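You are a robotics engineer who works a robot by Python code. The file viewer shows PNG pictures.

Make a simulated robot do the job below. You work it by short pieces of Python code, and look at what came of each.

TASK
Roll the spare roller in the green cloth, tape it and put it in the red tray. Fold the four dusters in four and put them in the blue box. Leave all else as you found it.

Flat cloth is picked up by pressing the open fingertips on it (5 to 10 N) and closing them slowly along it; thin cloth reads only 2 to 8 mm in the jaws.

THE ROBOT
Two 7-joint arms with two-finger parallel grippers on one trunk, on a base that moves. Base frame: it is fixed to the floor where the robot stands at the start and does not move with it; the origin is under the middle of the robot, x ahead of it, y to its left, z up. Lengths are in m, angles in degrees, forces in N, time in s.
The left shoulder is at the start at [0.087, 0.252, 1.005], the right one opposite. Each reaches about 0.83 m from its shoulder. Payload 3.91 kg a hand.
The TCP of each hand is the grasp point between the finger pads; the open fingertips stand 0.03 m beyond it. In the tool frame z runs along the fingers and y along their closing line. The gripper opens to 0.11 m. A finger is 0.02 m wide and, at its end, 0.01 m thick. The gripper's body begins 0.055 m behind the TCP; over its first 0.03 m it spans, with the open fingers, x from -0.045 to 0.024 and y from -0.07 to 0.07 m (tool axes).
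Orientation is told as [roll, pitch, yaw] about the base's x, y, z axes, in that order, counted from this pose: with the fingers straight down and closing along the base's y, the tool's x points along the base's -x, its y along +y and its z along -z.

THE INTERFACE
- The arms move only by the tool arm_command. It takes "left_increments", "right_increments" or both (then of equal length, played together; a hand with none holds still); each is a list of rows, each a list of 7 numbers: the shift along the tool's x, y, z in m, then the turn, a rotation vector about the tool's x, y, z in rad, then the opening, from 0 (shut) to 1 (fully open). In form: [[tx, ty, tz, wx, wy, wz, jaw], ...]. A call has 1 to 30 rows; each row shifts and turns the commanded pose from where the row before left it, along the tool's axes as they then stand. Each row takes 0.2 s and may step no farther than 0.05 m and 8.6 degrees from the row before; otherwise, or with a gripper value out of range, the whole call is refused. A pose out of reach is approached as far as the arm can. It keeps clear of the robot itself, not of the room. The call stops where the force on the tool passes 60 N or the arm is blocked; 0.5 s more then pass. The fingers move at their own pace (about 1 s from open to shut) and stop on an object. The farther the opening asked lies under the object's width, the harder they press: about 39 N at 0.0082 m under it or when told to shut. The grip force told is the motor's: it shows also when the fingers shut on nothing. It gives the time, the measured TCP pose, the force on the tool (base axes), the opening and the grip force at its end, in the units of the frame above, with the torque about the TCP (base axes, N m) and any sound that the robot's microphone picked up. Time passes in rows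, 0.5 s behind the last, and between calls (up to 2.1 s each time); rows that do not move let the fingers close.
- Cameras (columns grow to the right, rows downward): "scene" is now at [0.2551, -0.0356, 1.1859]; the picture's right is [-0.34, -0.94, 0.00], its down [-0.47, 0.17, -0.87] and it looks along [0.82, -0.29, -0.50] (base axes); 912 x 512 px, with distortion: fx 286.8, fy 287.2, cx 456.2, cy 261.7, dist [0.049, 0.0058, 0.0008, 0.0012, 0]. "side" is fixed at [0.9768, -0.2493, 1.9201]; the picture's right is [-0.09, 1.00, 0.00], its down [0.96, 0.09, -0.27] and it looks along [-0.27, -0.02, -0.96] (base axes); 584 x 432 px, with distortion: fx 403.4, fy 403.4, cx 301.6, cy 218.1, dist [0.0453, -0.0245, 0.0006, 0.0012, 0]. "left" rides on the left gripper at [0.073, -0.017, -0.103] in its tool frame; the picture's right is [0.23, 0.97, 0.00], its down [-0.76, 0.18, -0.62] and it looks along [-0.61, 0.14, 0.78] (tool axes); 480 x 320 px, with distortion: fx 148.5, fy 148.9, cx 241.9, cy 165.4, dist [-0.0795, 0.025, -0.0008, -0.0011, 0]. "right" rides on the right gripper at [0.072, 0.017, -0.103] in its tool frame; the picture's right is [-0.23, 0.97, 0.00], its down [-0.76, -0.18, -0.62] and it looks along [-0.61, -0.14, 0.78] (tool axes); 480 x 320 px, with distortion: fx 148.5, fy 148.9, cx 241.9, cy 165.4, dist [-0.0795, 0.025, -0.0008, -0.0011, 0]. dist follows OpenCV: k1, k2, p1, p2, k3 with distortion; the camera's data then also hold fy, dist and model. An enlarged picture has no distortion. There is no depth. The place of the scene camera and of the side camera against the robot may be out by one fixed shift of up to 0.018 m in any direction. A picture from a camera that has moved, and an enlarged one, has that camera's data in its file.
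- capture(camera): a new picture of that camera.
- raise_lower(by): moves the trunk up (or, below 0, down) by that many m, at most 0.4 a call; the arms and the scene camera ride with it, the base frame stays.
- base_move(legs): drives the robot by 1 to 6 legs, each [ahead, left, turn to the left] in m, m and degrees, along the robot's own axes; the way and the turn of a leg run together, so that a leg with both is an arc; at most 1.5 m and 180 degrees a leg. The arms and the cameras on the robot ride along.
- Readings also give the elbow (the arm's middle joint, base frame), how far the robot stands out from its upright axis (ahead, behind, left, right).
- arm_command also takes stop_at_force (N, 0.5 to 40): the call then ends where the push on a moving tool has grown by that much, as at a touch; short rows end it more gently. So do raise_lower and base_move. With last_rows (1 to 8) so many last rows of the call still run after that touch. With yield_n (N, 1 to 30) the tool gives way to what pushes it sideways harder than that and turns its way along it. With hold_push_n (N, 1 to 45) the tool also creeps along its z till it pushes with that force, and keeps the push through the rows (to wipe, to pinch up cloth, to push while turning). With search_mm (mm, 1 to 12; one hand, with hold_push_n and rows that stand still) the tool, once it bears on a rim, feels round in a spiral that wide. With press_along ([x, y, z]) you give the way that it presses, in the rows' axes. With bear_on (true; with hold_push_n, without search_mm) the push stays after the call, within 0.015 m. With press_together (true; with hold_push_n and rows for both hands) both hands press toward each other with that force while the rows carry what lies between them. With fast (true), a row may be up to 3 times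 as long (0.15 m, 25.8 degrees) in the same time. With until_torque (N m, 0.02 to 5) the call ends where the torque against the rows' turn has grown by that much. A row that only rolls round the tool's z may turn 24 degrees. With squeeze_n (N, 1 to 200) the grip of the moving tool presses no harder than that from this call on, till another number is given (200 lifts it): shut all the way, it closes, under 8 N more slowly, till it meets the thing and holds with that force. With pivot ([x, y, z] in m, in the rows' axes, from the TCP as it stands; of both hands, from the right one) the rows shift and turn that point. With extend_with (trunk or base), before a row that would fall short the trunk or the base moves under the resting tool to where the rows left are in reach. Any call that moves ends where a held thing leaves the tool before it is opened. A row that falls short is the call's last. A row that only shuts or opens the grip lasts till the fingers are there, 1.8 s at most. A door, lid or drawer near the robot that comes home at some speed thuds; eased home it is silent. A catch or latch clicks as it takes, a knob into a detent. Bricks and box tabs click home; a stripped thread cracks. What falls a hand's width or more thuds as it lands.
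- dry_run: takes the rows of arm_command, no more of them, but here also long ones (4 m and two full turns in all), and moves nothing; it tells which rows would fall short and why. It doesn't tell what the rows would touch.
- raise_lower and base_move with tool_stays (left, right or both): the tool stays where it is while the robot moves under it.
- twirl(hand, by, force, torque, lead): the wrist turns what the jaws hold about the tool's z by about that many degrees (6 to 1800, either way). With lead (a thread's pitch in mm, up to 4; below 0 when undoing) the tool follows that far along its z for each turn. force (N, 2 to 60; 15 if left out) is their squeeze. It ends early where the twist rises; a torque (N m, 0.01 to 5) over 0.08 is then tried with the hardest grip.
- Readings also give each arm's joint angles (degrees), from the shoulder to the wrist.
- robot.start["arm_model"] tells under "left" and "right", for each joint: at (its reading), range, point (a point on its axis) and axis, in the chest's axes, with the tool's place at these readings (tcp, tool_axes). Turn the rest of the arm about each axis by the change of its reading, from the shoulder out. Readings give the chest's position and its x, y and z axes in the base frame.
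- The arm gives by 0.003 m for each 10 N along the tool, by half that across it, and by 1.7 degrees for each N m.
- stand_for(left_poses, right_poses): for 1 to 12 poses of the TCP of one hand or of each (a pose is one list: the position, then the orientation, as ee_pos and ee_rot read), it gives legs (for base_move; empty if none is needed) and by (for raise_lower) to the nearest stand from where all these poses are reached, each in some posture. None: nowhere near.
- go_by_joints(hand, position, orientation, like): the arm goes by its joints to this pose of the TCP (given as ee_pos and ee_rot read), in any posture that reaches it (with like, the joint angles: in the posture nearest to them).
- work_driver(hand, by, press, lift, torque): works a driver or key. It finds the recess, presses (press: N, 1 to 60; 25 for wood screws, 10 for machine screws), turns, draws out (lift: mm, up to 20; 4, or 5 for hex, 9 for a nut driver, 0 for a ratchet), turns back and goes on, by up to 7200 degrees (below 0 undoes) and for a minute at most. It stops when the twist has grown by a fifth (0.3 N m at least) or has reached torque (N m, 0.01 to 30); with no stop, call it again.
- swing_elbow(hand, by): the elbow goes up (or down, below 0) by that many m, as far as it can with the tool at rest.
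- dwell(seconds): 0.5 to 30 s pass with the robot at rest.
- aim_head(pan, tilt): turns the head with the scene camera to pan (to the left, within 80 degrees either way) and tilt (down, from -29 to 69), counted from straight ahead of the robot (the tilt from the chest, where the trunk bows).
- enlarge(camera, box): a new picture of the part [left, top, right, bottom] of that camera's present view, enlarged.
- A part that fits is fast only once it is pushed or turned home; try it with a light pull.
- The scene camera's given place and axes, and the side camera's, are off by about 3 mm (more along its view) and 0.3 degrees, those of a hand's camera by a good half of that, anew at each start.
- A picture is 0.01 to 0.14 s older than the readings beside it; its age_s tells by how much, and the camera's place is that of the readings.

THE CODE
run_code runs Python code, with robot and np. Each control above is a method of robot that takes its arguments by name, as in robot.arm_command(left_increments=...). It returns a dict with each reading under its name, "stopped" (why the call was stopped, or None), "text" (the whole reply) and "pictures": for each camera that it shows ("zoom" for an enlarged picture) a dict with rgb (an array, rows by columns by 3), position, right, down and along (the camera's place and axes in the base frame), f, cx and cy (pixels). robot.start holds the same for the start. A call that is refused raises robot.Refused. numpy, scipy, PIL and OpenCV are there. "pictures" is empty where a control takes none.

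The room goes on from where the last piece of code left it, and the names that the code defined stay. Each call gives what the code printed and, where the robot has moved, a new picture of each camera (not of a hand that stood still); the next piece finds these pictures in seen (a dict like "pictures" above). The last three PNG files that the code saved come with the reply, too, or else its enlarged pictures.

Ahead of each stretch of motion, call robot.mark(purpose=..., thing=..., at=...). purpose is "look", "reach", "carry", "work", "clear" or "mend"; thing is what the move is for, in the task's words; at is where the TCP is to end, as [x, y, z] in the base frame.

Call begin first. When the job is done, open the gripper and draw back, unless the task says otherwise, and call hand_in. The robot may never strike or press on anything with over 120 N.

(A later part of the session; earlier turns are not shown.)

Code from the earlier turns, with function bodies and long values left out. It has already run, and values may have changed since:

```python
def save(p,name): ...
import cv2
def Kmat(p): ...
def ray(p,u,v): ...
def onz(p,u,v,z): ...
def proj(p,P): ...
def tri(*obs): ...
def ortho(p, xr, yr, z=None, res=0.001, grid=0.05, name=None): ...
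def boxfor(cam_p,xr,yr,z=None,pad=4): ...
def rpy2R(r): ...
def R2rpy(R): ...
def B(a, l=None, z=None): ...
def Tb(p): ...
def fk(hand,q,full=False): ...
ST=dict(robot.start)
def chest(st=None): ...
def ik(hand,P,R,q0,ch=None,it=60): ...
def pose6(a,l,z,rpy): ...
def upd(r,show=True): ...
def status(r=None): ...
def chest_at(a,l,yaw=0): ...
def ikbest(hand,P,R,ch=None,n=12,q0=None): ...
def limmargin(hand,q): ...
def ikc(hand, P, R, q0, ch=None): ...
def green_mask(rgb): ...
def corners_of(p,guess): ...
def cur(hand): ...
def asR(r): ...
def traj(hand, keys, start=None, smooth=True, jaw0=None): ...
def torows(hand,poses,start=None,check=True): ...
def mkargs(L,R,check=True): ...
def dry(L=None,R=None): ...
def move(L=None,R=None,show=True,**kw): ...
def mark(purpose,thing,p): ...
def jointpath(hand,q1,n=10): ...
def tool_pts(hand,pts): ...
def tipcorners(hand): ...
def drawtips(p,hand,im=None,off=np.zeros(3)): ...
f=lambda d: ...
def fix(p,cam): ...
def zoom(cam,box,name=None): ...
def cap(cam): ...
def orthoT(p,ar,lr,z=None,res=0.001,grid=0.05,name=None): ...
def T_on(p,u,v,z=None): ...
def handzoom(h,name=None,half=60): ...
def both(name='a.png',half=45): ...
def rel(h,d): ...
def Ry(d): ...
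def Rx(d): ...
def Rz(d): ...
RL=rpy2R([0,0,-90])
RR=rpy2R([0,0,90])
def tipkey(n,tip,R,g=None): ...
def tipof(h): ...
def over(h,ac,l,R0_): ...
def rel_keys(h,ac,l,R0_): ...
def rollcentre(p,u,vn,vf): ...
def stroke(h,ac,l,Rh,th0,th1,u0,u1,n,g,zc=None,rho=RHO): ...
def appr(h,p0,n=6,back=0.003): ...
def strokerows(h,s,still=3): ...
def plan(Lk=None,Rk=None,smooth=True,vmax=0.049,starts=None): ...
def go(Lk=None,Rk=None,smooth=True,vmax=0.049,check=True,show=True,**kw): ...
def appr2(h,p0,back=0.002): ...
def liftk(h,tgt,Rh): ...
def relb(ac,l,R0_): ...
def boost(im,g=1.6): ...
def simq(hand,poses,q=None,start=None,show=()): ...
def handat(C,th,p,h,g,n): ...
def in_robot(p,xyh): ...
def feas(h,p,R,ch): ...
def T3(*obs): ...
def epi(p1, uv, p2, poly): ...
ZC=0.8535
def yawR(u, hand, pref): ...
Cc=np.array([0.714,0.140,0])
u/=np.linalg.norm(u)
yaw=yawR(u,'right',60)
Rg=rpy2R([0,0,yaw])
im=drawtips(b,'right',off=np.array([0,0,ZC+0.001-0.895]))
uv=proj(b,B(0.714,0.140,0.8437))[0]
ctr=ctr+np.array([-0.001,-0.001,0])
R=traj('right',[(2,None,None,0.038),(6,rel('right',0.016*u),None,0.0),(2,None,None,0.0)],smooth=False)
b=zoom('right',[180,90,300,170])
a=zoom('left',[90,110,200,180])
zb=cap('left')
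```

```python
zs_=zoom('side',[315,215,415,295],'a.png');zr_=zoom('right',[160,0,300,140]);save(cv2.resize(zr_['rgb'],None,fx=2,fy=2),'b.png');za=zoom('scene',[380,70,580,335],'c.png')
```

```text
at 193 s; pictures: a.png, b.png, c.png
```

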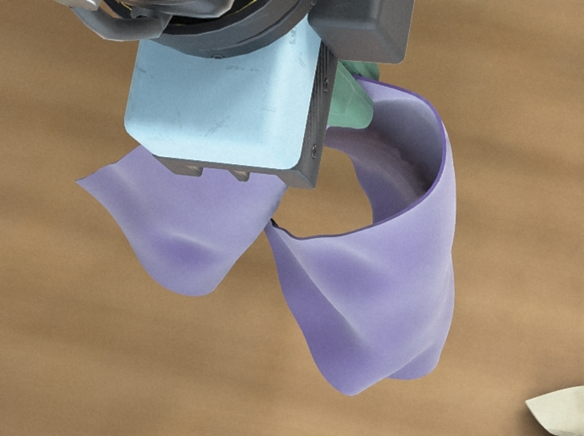

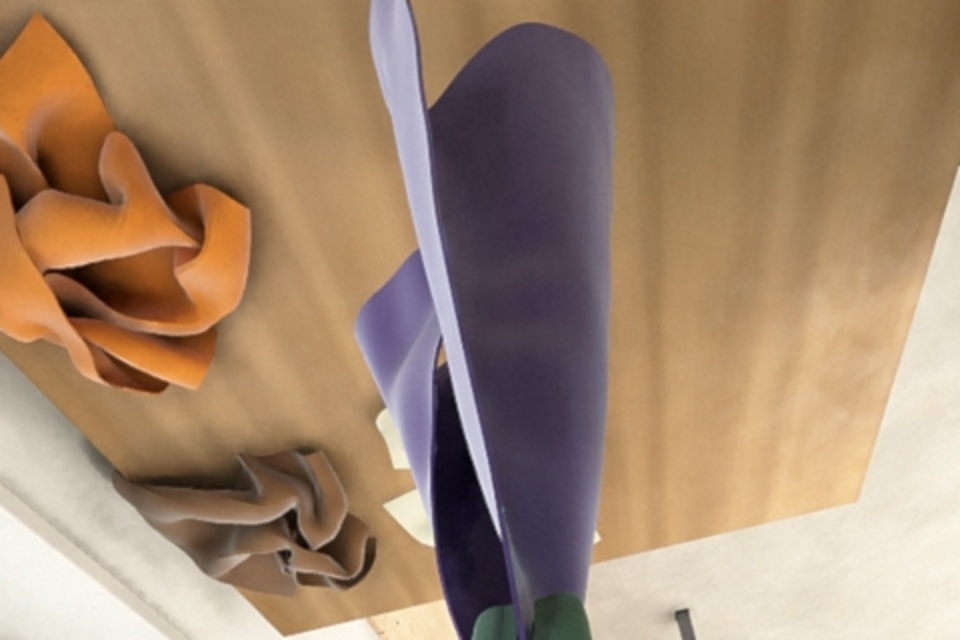

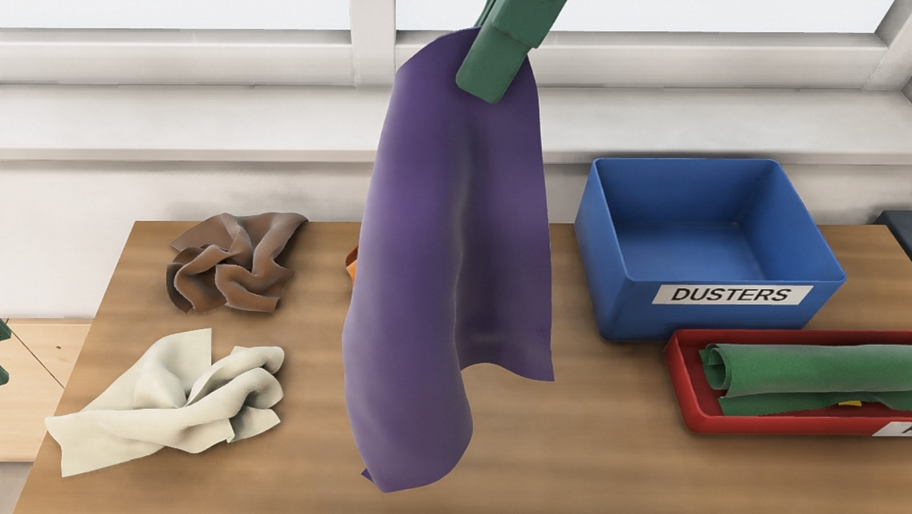

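```python
print('B',T3((za,554,380),(zs_,76,181)),'tip',tipof('right'))
print('edge BA',[epi(za,uv,zs_,[(76,181),(95,200),(120,230),(140,265),(165,288),(195,295),(215,288)]) for uv in[(530,378),(505,368),(485,362),(463,368)]])
print('A',T3((za,361,472),(zs_,375,220)))
for yw in(-65,-75,-85):
    Rk=[(11,[0.78,-0.09,1.22],Rx(20)@rpy2R([0,0,5]),0),(10,[0.78,-0.12,1.22],Rx(15)@rpy2R([0,0,yw]),0)]
    _,R=plan(None,Rk);Ry_=rpy2R([0,0,yw])
    ex=[(np.array([0.8,-0.15,1.13]),Rx(30)@Ry_,0),(np.array([0.86,-0.15,1.10]),Rx(30)@Ry_,0),(np.array([0.72,-0.15,0.98]),Rx(25)@Ry_,0),(np.array([0.86,-0.15,0.87]),Ry(15)@Rx(15)@Ry_,0)]
    print(yw,len(R));dry(R=R+ex);simq('right',R+ex,show=(-1,-2,-3,-4,-5))
```

```text
B (array([ 0.7784, -0.1305,  0.9568]), [0.0018, 0.0018]) tip [ 0.7797 -0.0471  1.1909]
edge BA [(array([ 0.7861, -0.116 ,  0.9472]), np.float64(0.0001)), (array([ 0.8012, -0.0985,  0.9395]), np.float64(0.0)), (array([ 0.8121, -0.0835,  0.9328]), np.float64(0.0001)), (array([ 0.8129, -0.0655,  0.9226]), np.float64(0.0001))]
A (array([0.7467, 0.0223, 0.8528]), [0.0016, 0.0016])
-65 21
DRY: every row is in reach
20 [147.  37. -90. 104. 126. -88. 136.] 0.0 [ 0.6588 -0.4418  1.3246]
21 [133.  51. -92. 113. 120. -70. 128.] 0.0 [ 0.642  -0.5058  1.2465]
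22 [128.  45. -93. 101. 119. -70. 119.] 0.0 [ 0.6672 -0.4839  1.2319]
23 [ 124.   55. -105.  134.   95.  -57.  142.] 0.0001 [ 0.6343 -0.5231  1.1995]
24 [ 112.   32. -108.   86.  112.  -68.  114.] 0.0001 [ 0.7166 -0.4197  1.1486]
-75 21
DRY: every row is in reach
20 [148.  37. -92. 104. 127. -87. 146.] 0.0 [ 0.6556 -0.4418  1.3293]
21 [135.  50. -94. 113. 121. -70. 137.] 0.0 [ 0.6403 -0.5056  1.2515]
22 [130.  45. -95. 101. 120. -69. 129.] 0.0 [ 0.6661 -0.4836  1.2369]
23 [ 126.   54. -107.  134.   96.  -55.  152.] 0.0001 [ 0.6345 -0.5221  1.2058]
24 [ 113.   32. -110.   86.  113.  -67.  124.] 0.0001 [ 0.7176 -0.4183  1.1533]
-85 22
DRY: every row is in reach
21 [149.  36. -94. 104. 128. -86. 155.] 0.0 [ 0.6525 -0.4416  1.3341]
22 [136.  50. -95. 113. 122. -69. 147.] 0.0 [ 0.6386 -0.5054  1.2565]
23 [131.  45. -97. 101. 121. -68. 138.] 0.0 [ 0.665  -0.4832  1.2419]
24 [ 128.   54. -109.  134.   96.  -54.  162.] 0.0001 [ 0.6347 -0.5209  1.2122]
25 [ 114.   31. -111.   86.  114.  -66.  133.] 0.0001 [ 0.7185 -0.4168  1.158 ]
at 193 s; pictures: scene, side
```

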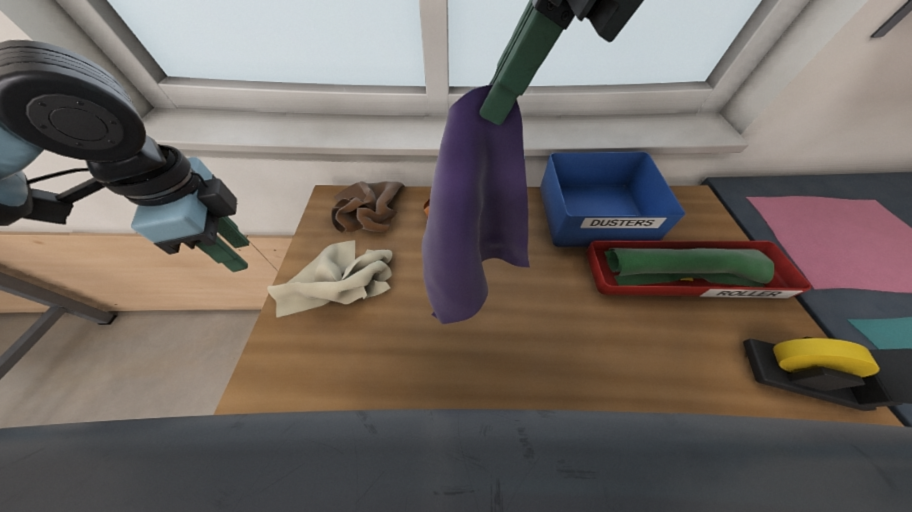

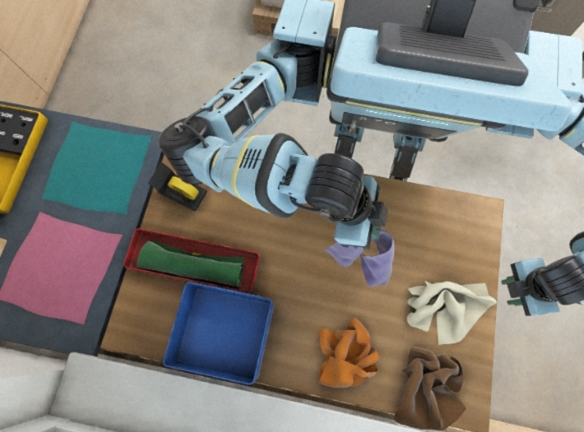

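```python
Rk=[(11,[0.78,-0.09,1.22],Rx(20)@rpy2R([0,0,5]),0),(11,[0.78,-0.12,1.22],Rx(15)@rpy2R([0,0,-85]),0)]
Lk=[(11,[0.79,0.24,1.01],Rx(-38)@rpy2R([0,0,-80]),0.05),(11,[0.78,0.13,1.01],Rx(-75)@RL,0.06)]
mark('reach','purple duster',[0.78,0.0,0.98])
go(Lk,Rk)
za=zoom('scene',[330,70,630,380],'a.png');zs_=zoom('side',[290,200,410,295],'b.png');zl=cap('left');save(cv2.resize(zl['rgb'],None,fx=2,fy=2),'c.png')
```

```text
t=197.5 stopped=None
 L T[0.7798 0.1308 1.0091] rpyT[ -0.3 -75.  -89.9] F[-2.2 -0.7  0.4] gap 0.0608 grip 0 q[ 83  65 -73 116 147 -42 -80]
 R T[ 0.7803 -0.1192  1.2201] rpyT[  1.4  14.7 -84.4] F[ 0.3 -0.2 -0.4] gap 0.0019 grip 37 q[150  36 -95 104 128 -86 154]
  >> left joints allow a turn about the tool's z of: [120.0, -260.0] | right joints allow a turn about the tool's z of: [30.0, -340.0] | stops so far: 1, the hardest at 63 N
at 200 s; pictures: scene, right, left, side, a.png, b.png, c.png
```

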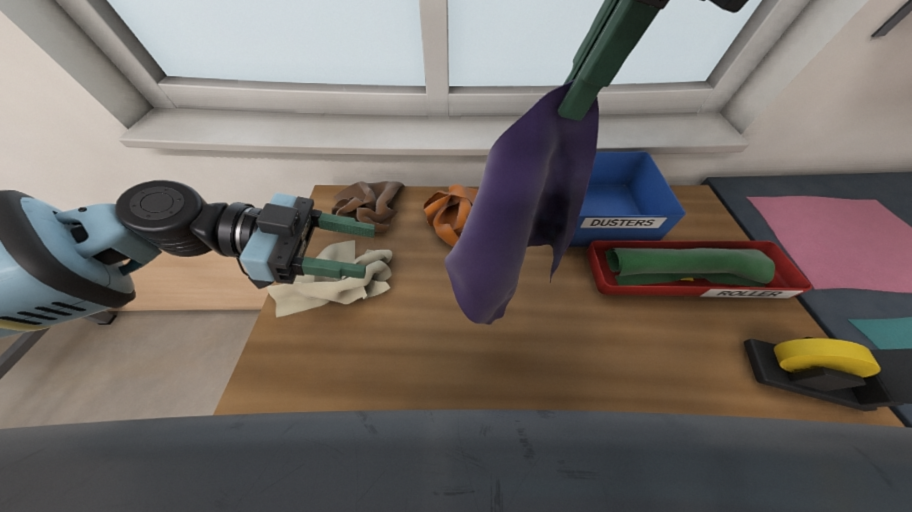

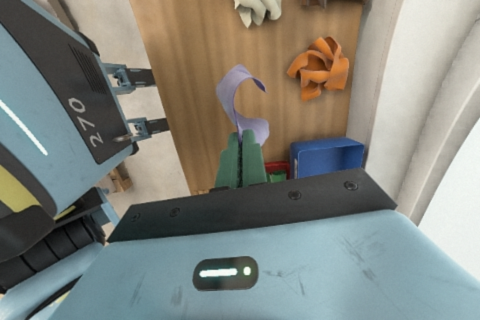

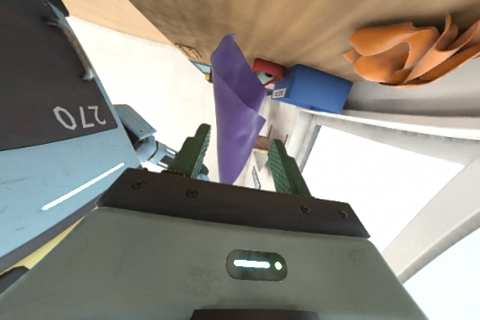

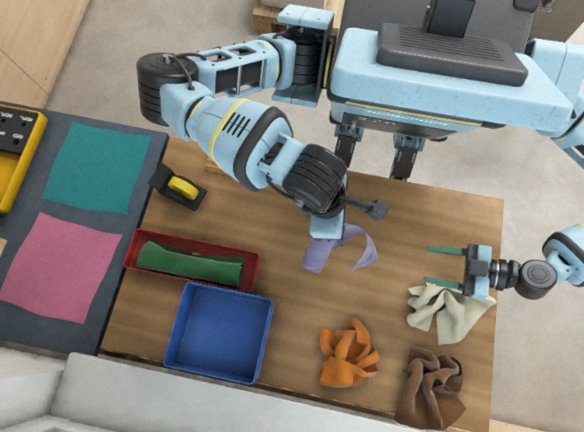

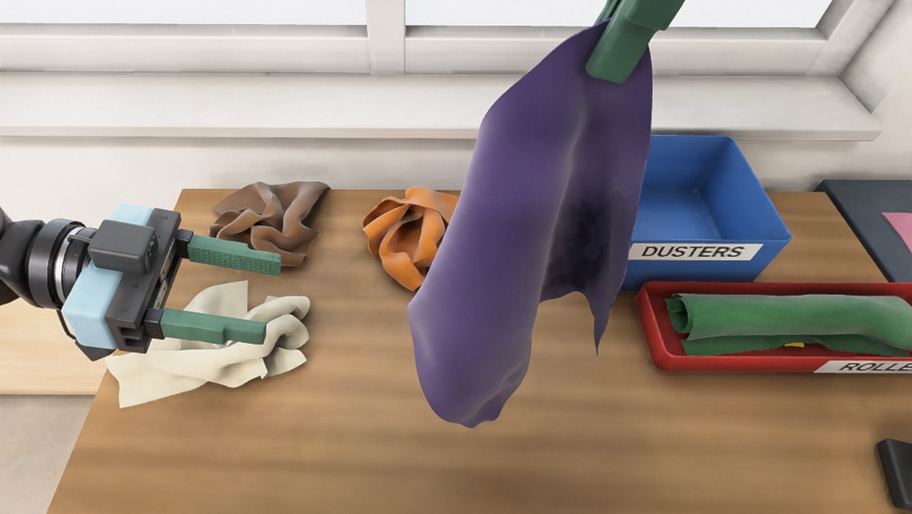

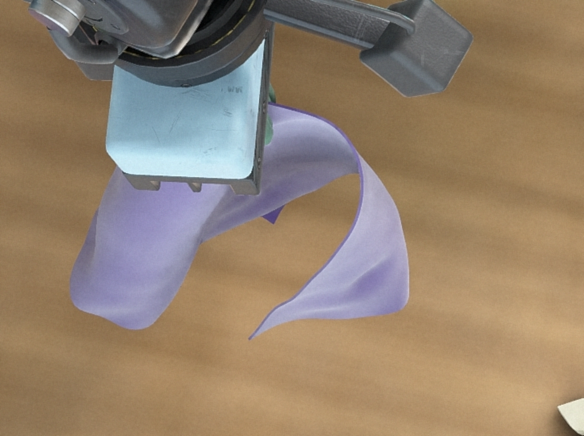

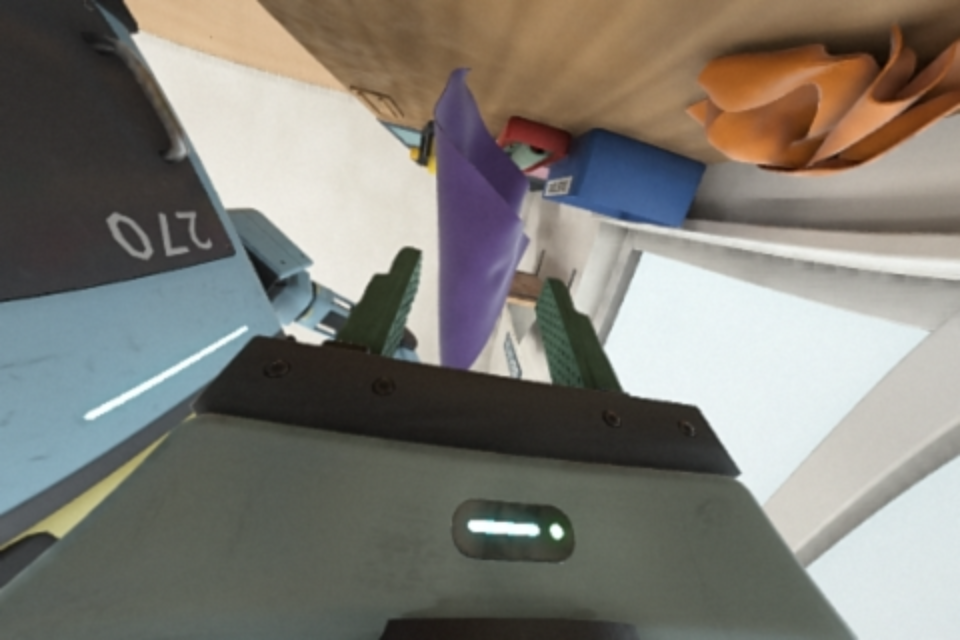

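```python
ps=cap('scene'); pd=cap('side'); pl=cap('left')
save(ps['rgb'],'s.png'); save(pd['rgb'],'d.png'); save(pl['rgb'],'l.png')
print(cur('left'),cur('right'))
```

```text
(array([0.7798, 0.1308, 1.0091]), array([[-0.0005,  1.    , -0.0036],
       [ 0.2588, -0.0033, -0.9659],
       [-0.9659, -0.0014, -0.2588]])) (array([ 0.7803, -0.1192,  1.2201]), array([[-0.0944,  0.9955, -0.0004],
       [ 0.9627,  0.0914,  0.2549],
       [ 0.2538,  0.0236, -0.967 ]]))
at 203 s; pictures: s.png, d.png, l.png
```

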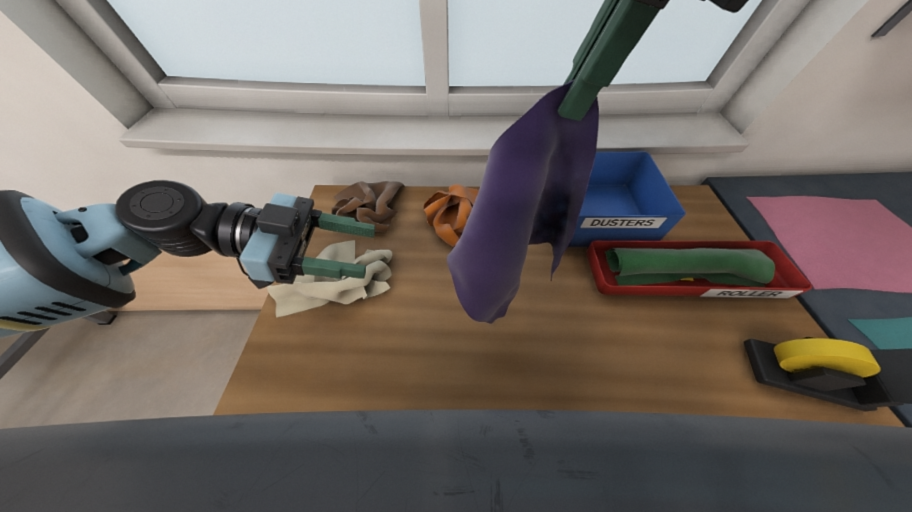

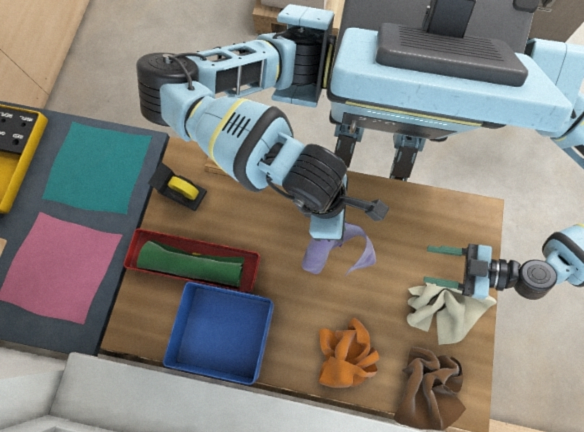

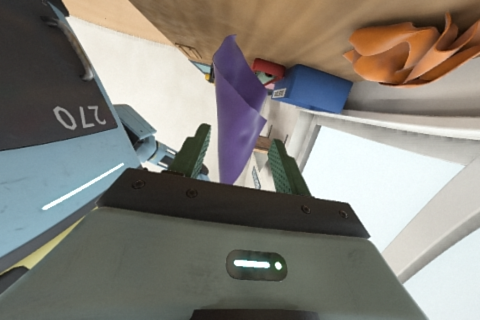

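```python
za=zoom('scene',[420,70,640,340],'za.png')
zs_=zoom('side',[290,200,410,295],'zs.png')
zl=zoom('left',[170,20,320,190],'zl.png')
print(za['rgb'].shape,zs_['rgb'].shape,zl['rgb'].shape)
import inspect
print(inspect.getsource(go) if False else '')
```

```text
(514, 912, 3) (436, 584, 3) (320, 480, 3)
at 203 s; pictures: za.png, zs.png, zl.png
```

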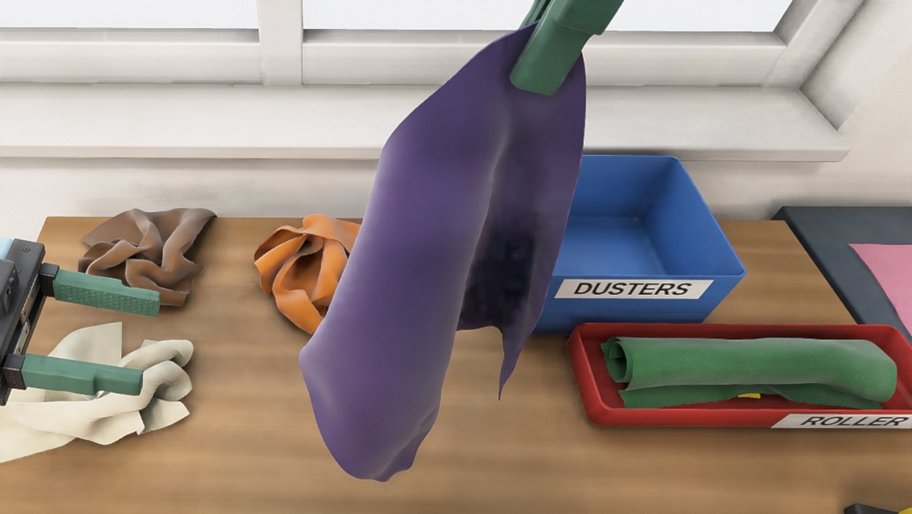

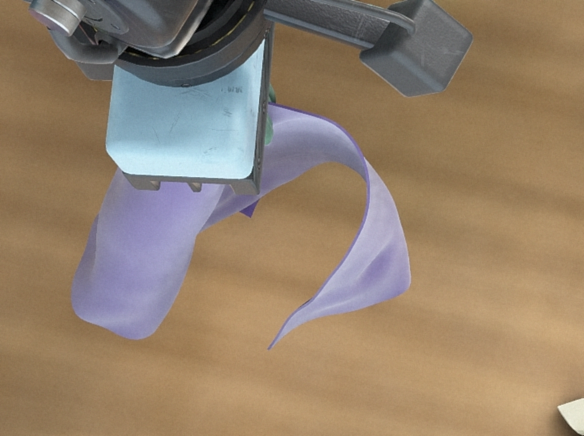

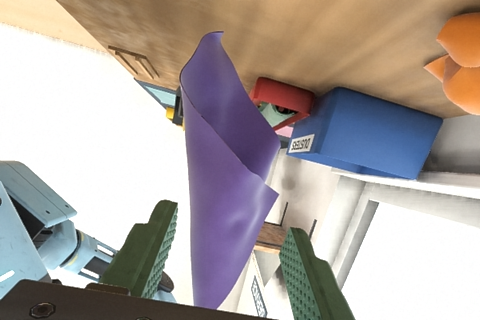

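```python
print('B',T3((zs_,268,350),(zl,278,195)))
print('A',T3((zs_,251,217),(zl,222,32)))
print('A2',T3((za,410,470),(zl,222,32)))
print('Bfold',T3((zs_,410,290),(za,301,356)))
# D ray
for z in [1.0,0.98,0.96,0.94]:
    P=T_on(za,499,400,z); print(z,P,proj(zs_,B(P)),proj(zl,B(P)))
print(ST['left'].keys() if isinstance(ST,dict) and 'left' in ST else ST.keys())
```

```text
B (array([ 0.8416, -0.0736,  0.9891]), [0.0002, 0.0002])
A (array([ 0.7456, -0.0862,  0.8533]), [0.0003, 0.0003])
A2 (array([ 0.7441, -0.1059,  0.8466]), [0.0002, 0.0002])
Bfold (array([ 0.7914, -0.0054,  0.9599]), [0.0016, 0.0016])
1.0 [ 0.7266 -0.1434  1.    ] [[174.6867 101.0724]] [[186.396  178.0513]]
0.98 [ 0.7388 -0.151   0.98  ] [[154.2243 130.2757]] [[197.9165 164.7601]]
0.96 [ 0.7509 -0.1585  0.96  ] [[134.4382 158.5137]] [[209.3782 151.5367]]
0.94 [ 0.7631 -0.1661  0.94  ] [[115.2956 185.8336]] [[220.7816 138.3807]]
dict_keys(['stopped', 'text', 'clock', 'left_ee_pos', 'left_ee_rot', 'left_force', 'left_torque', 'left_finger_gap', 'left_grasp_force', 'left_joint angles', 'left_elbow', 'right_ee_pos', 'right_ee_rot', 'right_force', 'right_torque', 'right_finger_gap', 'right_grasp_force', 'right_joint angles', 'right_elbow', 'trunk travel left (down, up)', 'robot x, y, heading', 'stands out', 'chest position', 'chest axes', 'head pan, tilt', 'pictures', 'arm_model', "right joints allow a turn about the tool's z of", 'stopped in row 4 (right hand)', "left joints allow a turn about the tool's z of", 'left_mean force', 'right_mean force', 'stopped in row 5 (left hand)', 'left_still pressing with', 'stopped in row 3 (right hand)', 'stops so far', 'stopped in row 11 (right hand)'])
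at 203 s; pictures: none, as the robot has not moved
```

```python
for az,tilt,P in [(0,55,(0.90,-0.14,1.24)),(-20,55,(0.90,-0.16,1.24)),(-35,55,(0.88,-0.18,1.24)),(-20,70,(0.90,-0.16,1.24))]:
    Rt=Rz(az)@Ry(-tilt)@rpy2R([0,0,-90])
    Lp,Rp=plan(None,[(10,np.array(P),Rt,None)])
    print(az,tilt)
    simq('right',Rp,show=(4,len(Rp)-1))
    dry(None,Rp)
for az in [-45,-20,0]:
    Rt=Rz(az+90)@Rx(-75)@RL
    Lp,Rp=plan([(12,np.array([0.84,-0.06,1.0]),Rt,None)],None)
    print('L',az)
    simq('left',Lp,show=(4,len(Lp)-1))
    dry(Lp,None)
```

```text
0 55
4 [ 156.   36. -100.  109.  103.  -78.  161.] 0.0002 [ 0.6353 -0.4393  1.3574]
9 [143.  36. -91. 115.  65. -85. 171.] 0.0 [ 0.6709 -0.4372  1.3093]
DRY: every row is in reach
-20 55
4 [ 159.   33. -103.  108.  103.  -82.  170.] 0.0002 [ 0.6321 -0.4272  1.371 ]
9 [ 169.   24. -121.  100.   89.  -75.  171.] 0.0663 [ 0.6112 -0.3802  1.4175]
DRY: right hand would fall short: row 9 (row 9: joint 6, 7 at its end (1 is at the shoulder); short by 0.011 m and 7.0 degrees; another posture of the arm reaches the last pose; with extend_with the robot looks for a place from which the rows are in reach)
-35 55
4 [ 169.   30. -115.  107.  111.  -78.  171.] 0.0106 [ 0.6021 -0.4106  1.4089]
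9 [ 169.   20. -122.   92.   94.  -86.  171.] 0.1029 [ 0.6159 -0.3554  1.4235]
DRY: right hand would fall short: row 6, 7, 8, 9, 10 (row 6: joint 1, 7 at its end (1 is at the shoulder); short by 0.009 m and 7.0 degrees; another posture of the arm reaches the last pose; with extend_with the robot looks for a place from which the rows are in reach)
-20 70
4 [ 169.   31. -115.  112.  102.  -72.  171.] 0.0062 [ 0.5997 -0.4187  1.4058]
9 [ 121.   29.  -72.  117.   31. -114.  171.] 0.0141 [ 0.7216 -0.4027  1.2157]
DRY: right hand would fall short: row 8, 10 (row 8: joint 6, 7 at its end (1 is at the shoulder); short by 0.004 m and 4.0 degrees; another posture of the arm reaches the last pose; with extend_with the robot looks for a place from which the rows are in reach)
L -45
4 [ 108.   56. -105.  125.  123.   -1.  -47.] 0.0001 [0.6219 0.4948 1.1388]
11 [ 142.    4. -144.  123.  163.   60.  -32.] 0.0002 [0.7189 0.2409 1.3059]
DRY: every row is in reach
L -20
4 [ 128.   49. -130.  131.  136.   23.  -51.] 0.0 [0.6469 0.4715 1.2062]
11 [  42.   -0.  -49.  122.  157.   69. -149.] 0.0 [0.5404 0.2101 0.859 ]
DRY: every row is in reach
L 0
4 [ 131.   44. -136.  135.  147.   37.  -56.] 0.0 [0.6611 0.4528 1.2244]
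11 [  39.  -12.  -52.  114.  131.   78. -141.] 0.0 [0.5191 0.1445 0.8632]
DRY: every row is in reach
at 203 s; pictures: scene, side
```

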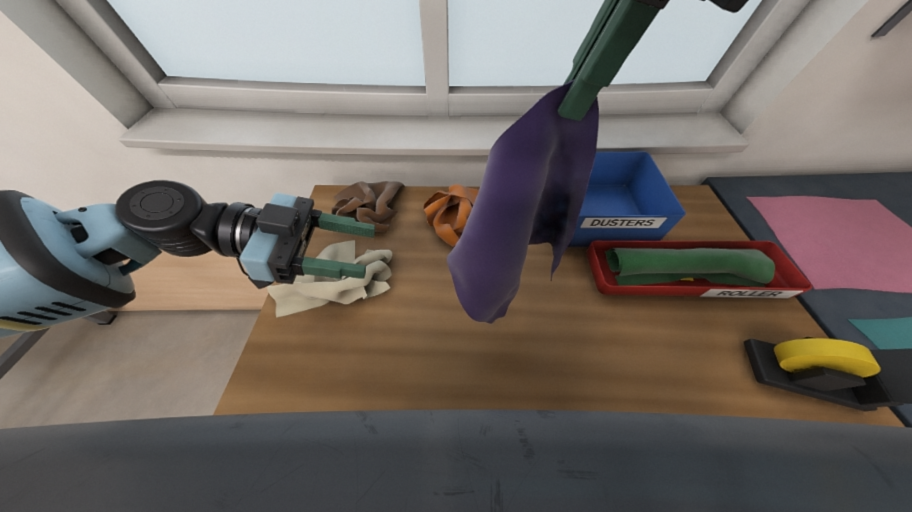

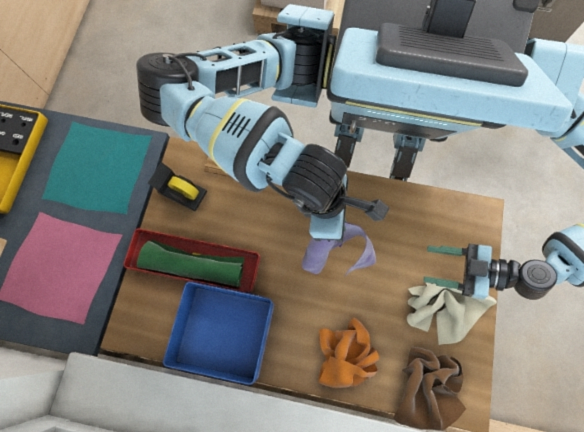

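```python
for yaw,tilt,P in [(20,10,(0.80,-0.12,1.215)),(20,0,(0.80,-0.12,1.215)),(30,5,(0.80,-0.12,1.215))]:
    Rt=Ry(-tilt)@rpy2R([0,0,yaw])
    Lp,Rp=plan(None,[(14,np.array(P),Rt,None)])
    print(yaw,tilt,len(Rp))
    simq('right',Rp,show=(4,8,len(Rp)-1))
    dry(None,Rp)
```

```text
20 10 14
4 [147.  32. -90. 100. 123. -94. 119.] 0.0 [ 0.6695 -0.4193  1.3302]
8 [145.  30. -87. 100. 118. -99.  92.] 0.0 [ 0.6787 -0.4082  1.3255]
13 [ 143.   29.  -84.  103.  110. -101.   57.] 0.0001 [ 0.6848 -0.4052  1.3178]
DRY: every row is in reach
20 0 14
4 [145.  33. -89.  99. 126. -95. 118.] 0.0 [ 0.6726 -0.4214  1.3233]
8 [ 142.   30.  -86.   96.  122. -101.   90.] 0.0 [ 0.6856 -0.4064  1.3154]
13 [ 140.   27.  -82.   96.  116. -106.   55.] 0.0 [ 0.6963 -0.3935  1.3067]
DRY: every row is in reach
30 5 14
4 [145.  32. -89.  99. 125. -95. 115.] 0.0001 [ 0.6727 -0.4198  1.3247]
8 [ 143.   30.  -86.   98.  120. -101.   84.] 0.0 [ 0.6846 -0.4062  1.3173]
13 [ 140.   28.  -81.   99.  112. -105.   46.] 0.0001 [ 0.6934 -0.3988  1.3076]
DRY: every row is in reach
at 203 s; pictures: scene, side
```

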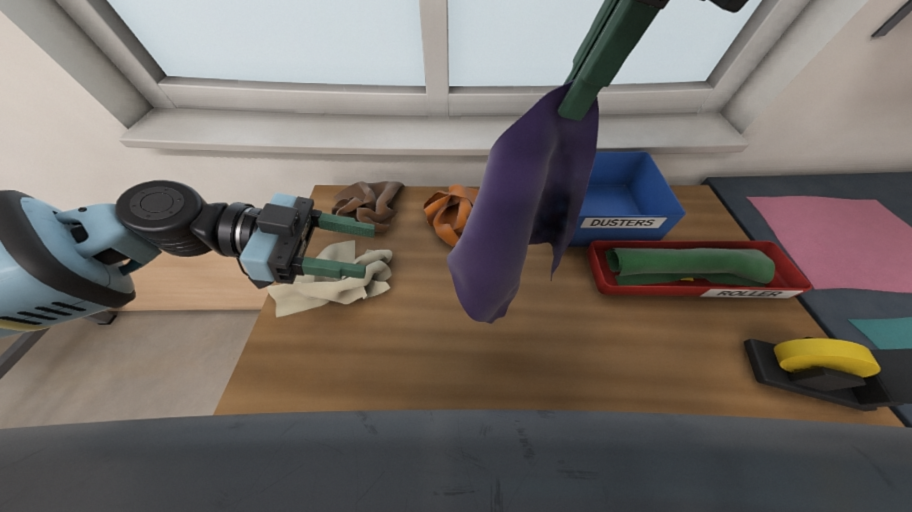

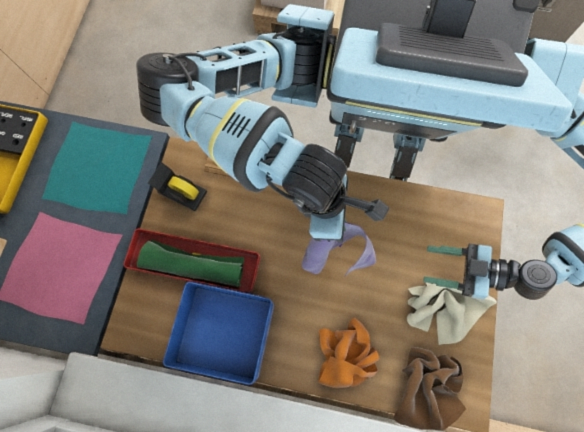

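```python
P=np.array([0.81,-0.12,1.22])
mark('work','purple duster: turn its side corner to the left hand',P)
r=go(None,[(16,P,rpy2R([0,0,25]),None)])
za=zoom('scene',[420,70,640,340],'za.png')
zs_=zoom('side',[290,200,410,295],'zs.png')
zl=zoom('left',[170,20,320,190],'zl.png')
```

```text
t=206.4 stopped=None
 L T[0.7797 0.1308 1.0093] rpyT[ -0.2 -75.  -90. ] F[-2.1 -0.7  0.5] gap 0.0608 grip 0 q[ 83  65 -73 116 147 -42 -80]
 R T[ 0.8094 -0.1198  1.2204] rpyT[ 0.  -0.1 24.8] F[ 0.  -0.2 -0.4] gap 0.0019 grip 37 q[ 142   27  -86   93  117 -105   47]
  >> right joints allow a turn about the tool's z of: [140.0, -220.0] | stops so far: 1, the hardest at 63 N
at 209 s; pictures: scene, right, side, za.png, zs.png, zl.png
```

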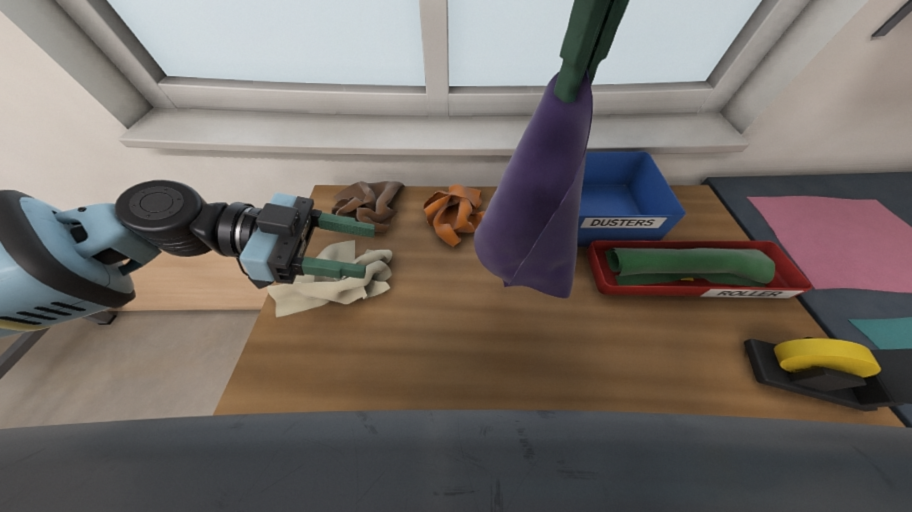

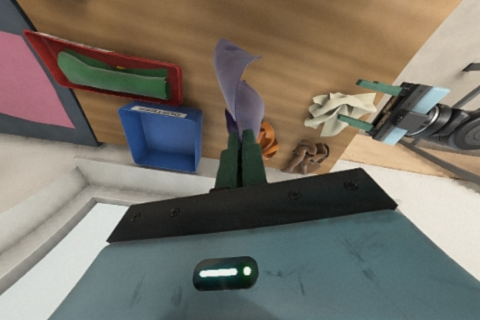

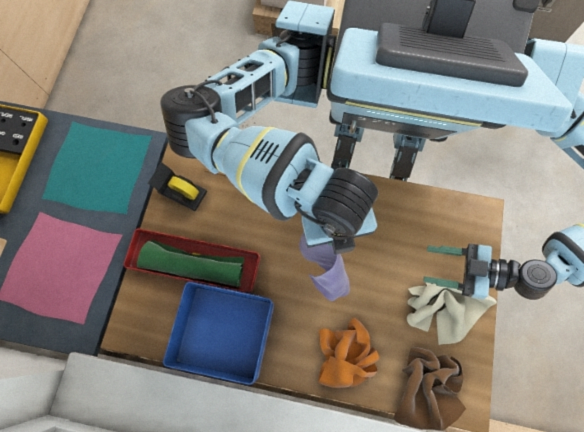

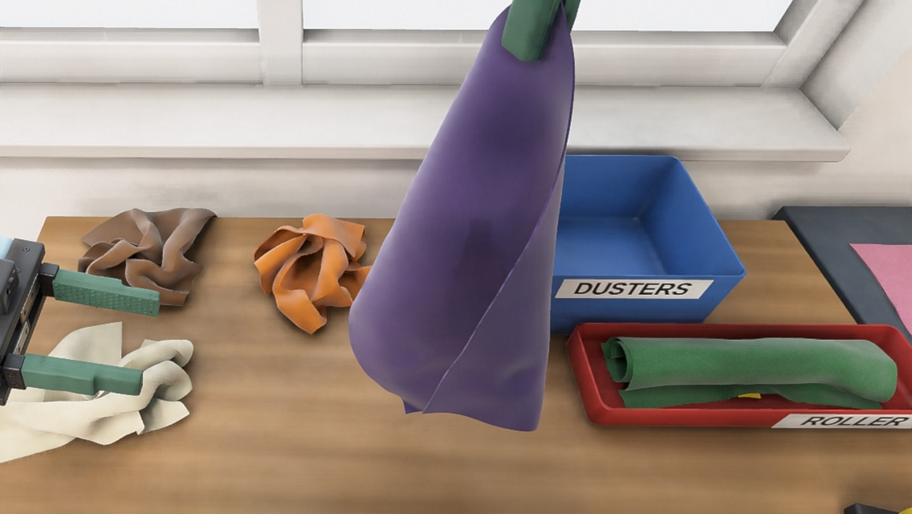

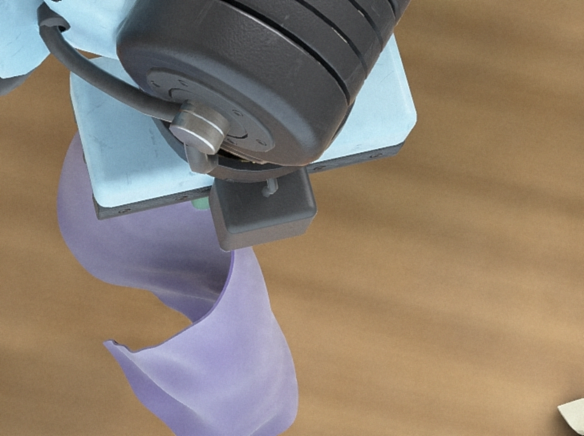

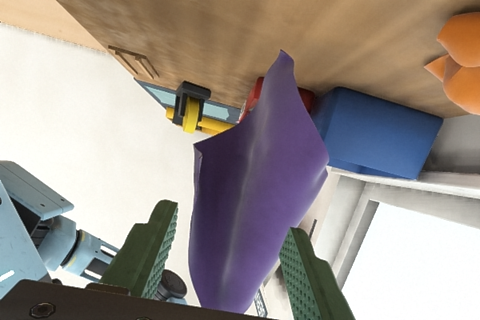

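```python
za=zoom('scene',[470,220,590,310],'za.png')
zr=zoom('right',[195,20,285,110],'zr.png')
zl=zoom('left',[190,60,280,150],'zl.png')
```

```text
at 214 s; pictures: za.png, zr.png, zl.png
```

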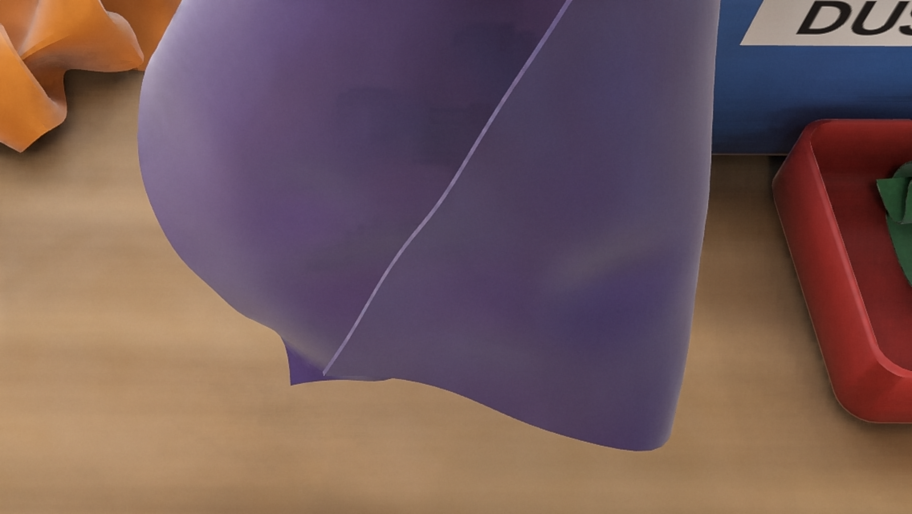

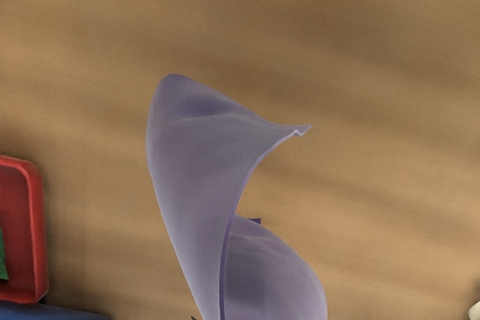

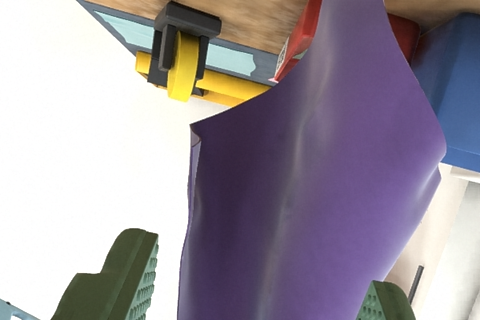

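```python
print(T3((za,324,375),(zr,309,126)))
print(T3((za,324,375),(zl,200,138)))
print(T3((za,324,375),(zr,309,126),(zl,200,138)))
polyU=[(309,126),(298,132),(280,140),(262,156),(245,182),(232,215),(224,260),(221,315)]
for uv in [(358,320),(392,263),(440,202),(500,105)]:
    print('up',epi(za,uv,zr,polyU))
polyL=[(309,126),(285,126),(265,120),(240,106),(210,88),(180,74)]
for uv in [(395,379),(480,402),(560,433),(640,450)]:
    print('lo',epi(za,uv,zr,polyL))
print('A',T3((za,291,385),(zr,261,218)))
```

```text
(array([ 0.736 , -0.0947,  0.9675]), [0.0037, 0.0037])
(array([ 0.7412, -0.0923,  0.964 ]), [0.0011, 0.0011])
(array([ 0.7386, -0.095 ,  0.9643]), [0.0031, 0.0051, 0.0033])
up (array([ 0.8438, -0.1336,  0.825 ]), np.float64(0.0001))
up (array([ 0.8289, -0.1337,  0.8833]), np.float64(0.0001))
up (array([ 0.8078, -0.1339,  0.9455]), np.float64(0.0001))
up (array([ 0.7353, -0.1099,  1.0759]), np.float64(0.0))
lo (array([ 0.7365, -0.1089,  0.9681]), np.float64(0.0))
lo (array([ 0.735 , -0.1316,  0.9595]), np.float64(0.0))
lo (array([ 0.7301, -0.1527,  0.9525]), np.float64(0.0))
lo (array([ 0.7266, -0.1728,  0.9503]), np.float64(0.0))
A (array([ 0.8029, -0.106 ,  0.8471]), [0.0025, 0.0025])
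at 214 s; pictures: none, as the robot has not moved
```

```python
Rg=Rx(-85)@RL
tip=np.array([0.738,-0.119,0.977])
P=tip-0.03*Rg[:,2]
mark('reach','purple duster: second corner',P)
r=go([(5,P+np.array([0,0.09,0.008]),Rg,0.045),(4,P,Rg,0.045)],None)
za=zoom('scene',[450,220,570,310],'za.png')
zr=zoom('right',[215,20,305,110],'zr.png')
zl=handzoom('left','zl.png')
```

```text
t=216.5 stopped=None
 L T[ 0.738  -0.09    0.9791] rpyT[  0.2 -84.8 -90.3] F[-2.2 -0.9  0.3] gap 0.0448 grip 0 q[ 84  34 -88 116 134  -9 -73]
 R T[ 0.8095 -0.1202  1.2203] rpyT[ 0.  -0.1 25. ] F[-0.1 -0.5 -0.7] gap 0.0019 grip 36 q[ 142   27  -86   93  117 -105   47]
  >> left joints allow a turn about the tool's z of: [120.0, -270.0] | stops so far: 1, the hardest at 63 N
at 217 s; pictures: scene, left, side, za.png, zr.png
```

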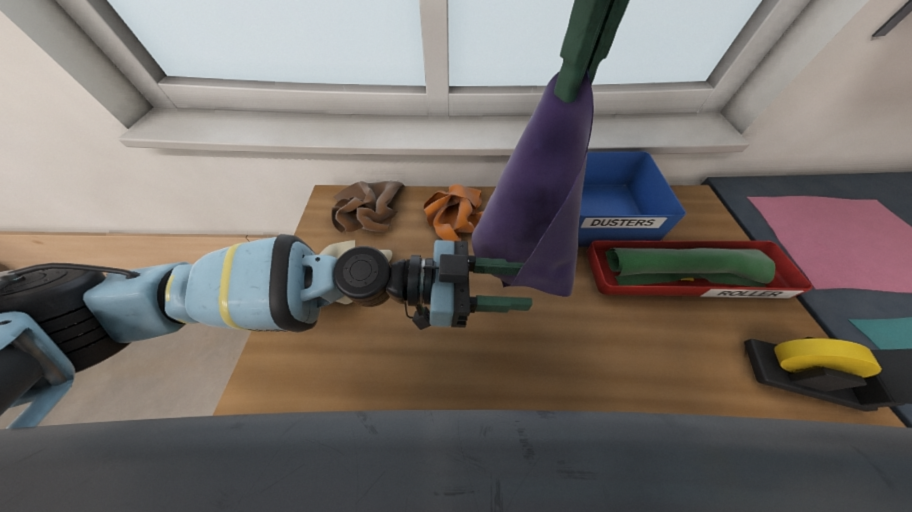

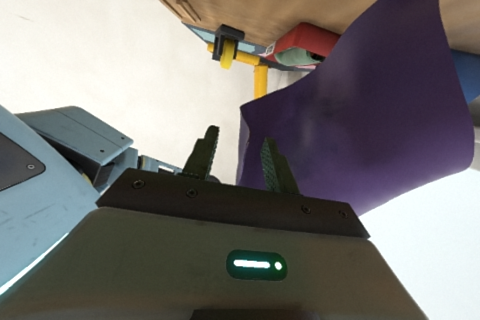

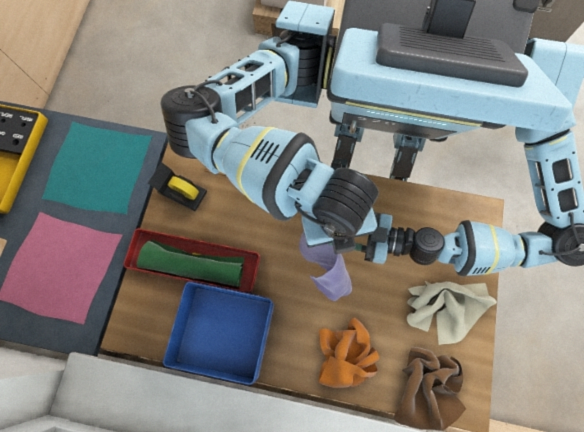

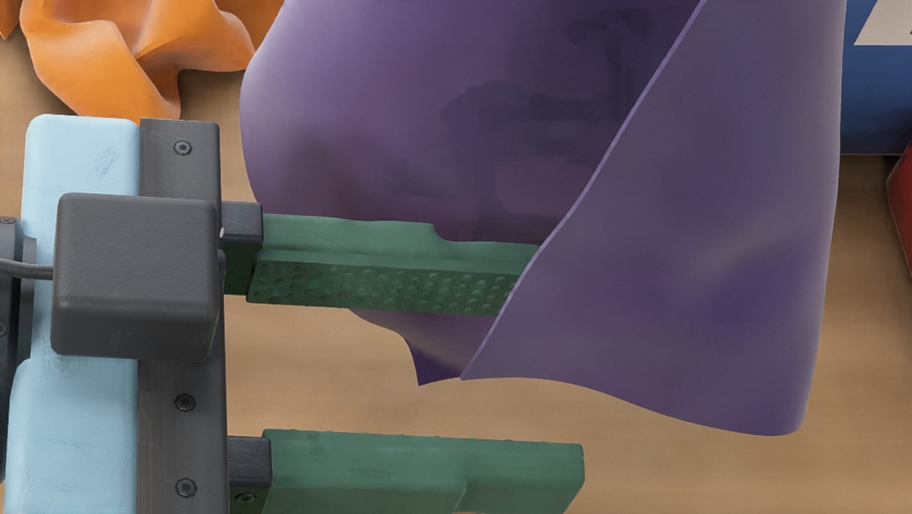

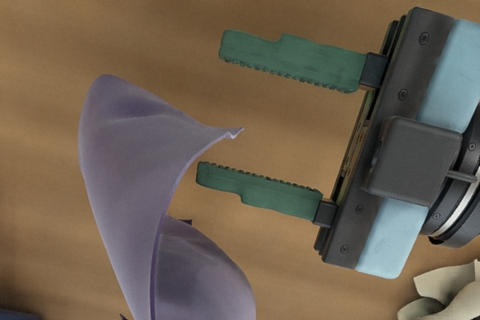

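```python
zl=zoom('left',[195,85,295,185],'zl.png')
za=zoom('scene',[450,220,570,310],'za.png')
zr=zoom('right',[215,20,305,110],'zr.png')
```

```text
at 217 s; pictures: zl.png, za.png, zr.png
```

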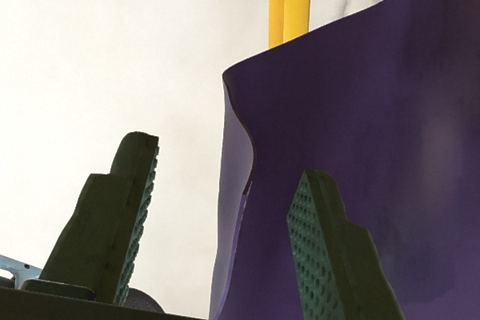

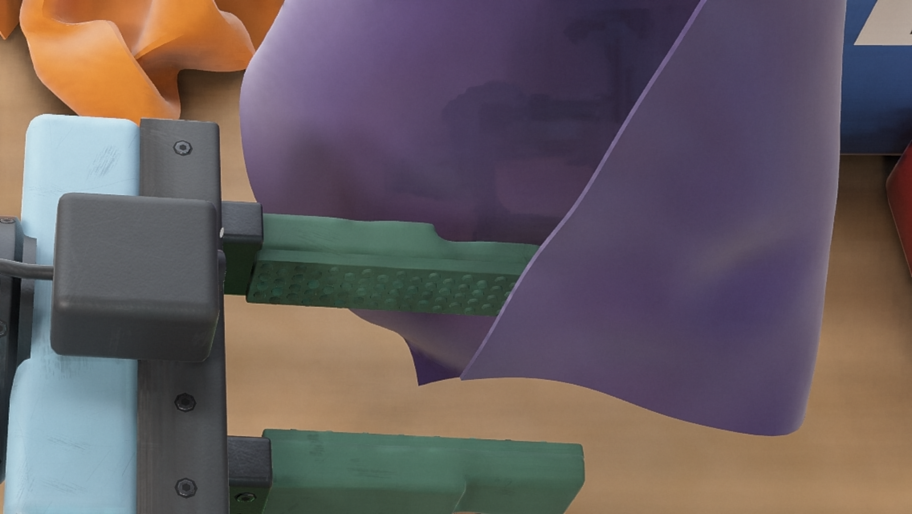

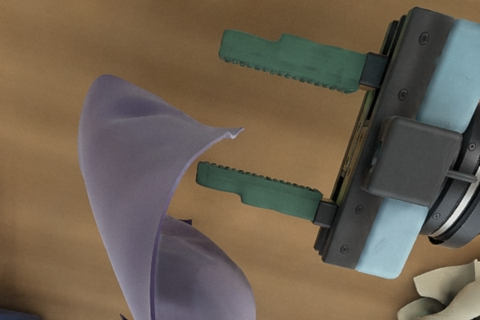

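```python
Pc,e=T3((za,461,379),(zl,246,194)); print(Pc,e)
Pl,Rl=cur('left'); print('tool coords',Rl.T@(Pc-Pl))
polyU=[(246,194),(240,225),(232,260),(222,315)]
for uv in [(497,316),(540,248)]:
    q,e=epi(za,uv,zl,polyU); print(q,e,Rl.T@(q-Pl))
```

```text
[ 0.7385 -0.0965  0.968 ] [0.0019, 0.0019]
tool coords [0.0105 0.0005 0.0075]
[ 0.7423 -0.1031  0.9881] 0.0 [-0.0102  0.0043  0.0123]
[ 0.7447 -0.1087  1.0135] 0.0001 [-0.036   0.0067  0.0155]
at 217 s; pictures: none, as the robot has not moved
```

```python
Pl,Rl=cur('left')
mark('reach','purple duster: second corner',Pl)
r=go([(1,Pl+0.002*Rl[:,2],None,0.02),(1,None,None,0.0)],None)
RRi=Rx(25)@rpy2R([0,0,-80])
RLi=Rx(-8)@RL
Lk=[tipkey(7,np.array([0.80,0.02,1.05]),Rx(-50)@RL),tipkey(7,np.array([0.86,0.075,1.115]),RLi)]
Rk=[tipkey(7,np.array([0.835,-0.14,1.185]),Rx(12)@rpy2R([0,0,-28])),tipkey(7,np.array([0.86,-0.16,1.115]),RRi)]
Lp,Rp=plan(Lk,Rk)
simq('left',Lp,show=(6,len(Lp)-1)); simq('right',Rp,show=(6,len(Rp)-1))
dry(Lp,Rp)
zl=zoom('left',[195,85,295,185],'zl.png')
```

```text
t=217.5 stopped=None
 L T[ 0.7379 -0.0923  0.9791] rpyT[  0.2 -84.8 -90.3] F[-2.1 -0.9  0.4] gap 0.0019 grip 39 q[ 85  34 -89 116 134  -8 -73]
 R T[ 0.8095 -0.1201  1.2202] rpyT[ 0.  0. 25.] F[ 0.  -0.4 -0.6] gap 0.0019 grip 37 q[ 142   27  -86   93  117 -105   47]
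  >> left joints allow a turn about the tool's z of: [120.0, -270.0] | stops so far: 1, the hardest at 63 N
6 [ 137.   45. -114.  116.  136.  -34.  -45.] 0.0 [0.6522 0.4512 1.258 ]
13 [ 156.   22. -121.   91.  134.  -73.  -37.] 0.0002 [0.6602 0.3383 1.3689]
6 [144.  35. -91.  93. 122. -94.  91.] 0.0001 [ 0.6725 -0.4327  1.3116]
13 [139.  45. -99.  98. 124. -76. 132.] 0.0001 [ 0.6562 -0.4808  1.2716]
DRY: every row is in reach
at 218 s; pictures: scene, left, side, zl.png
```

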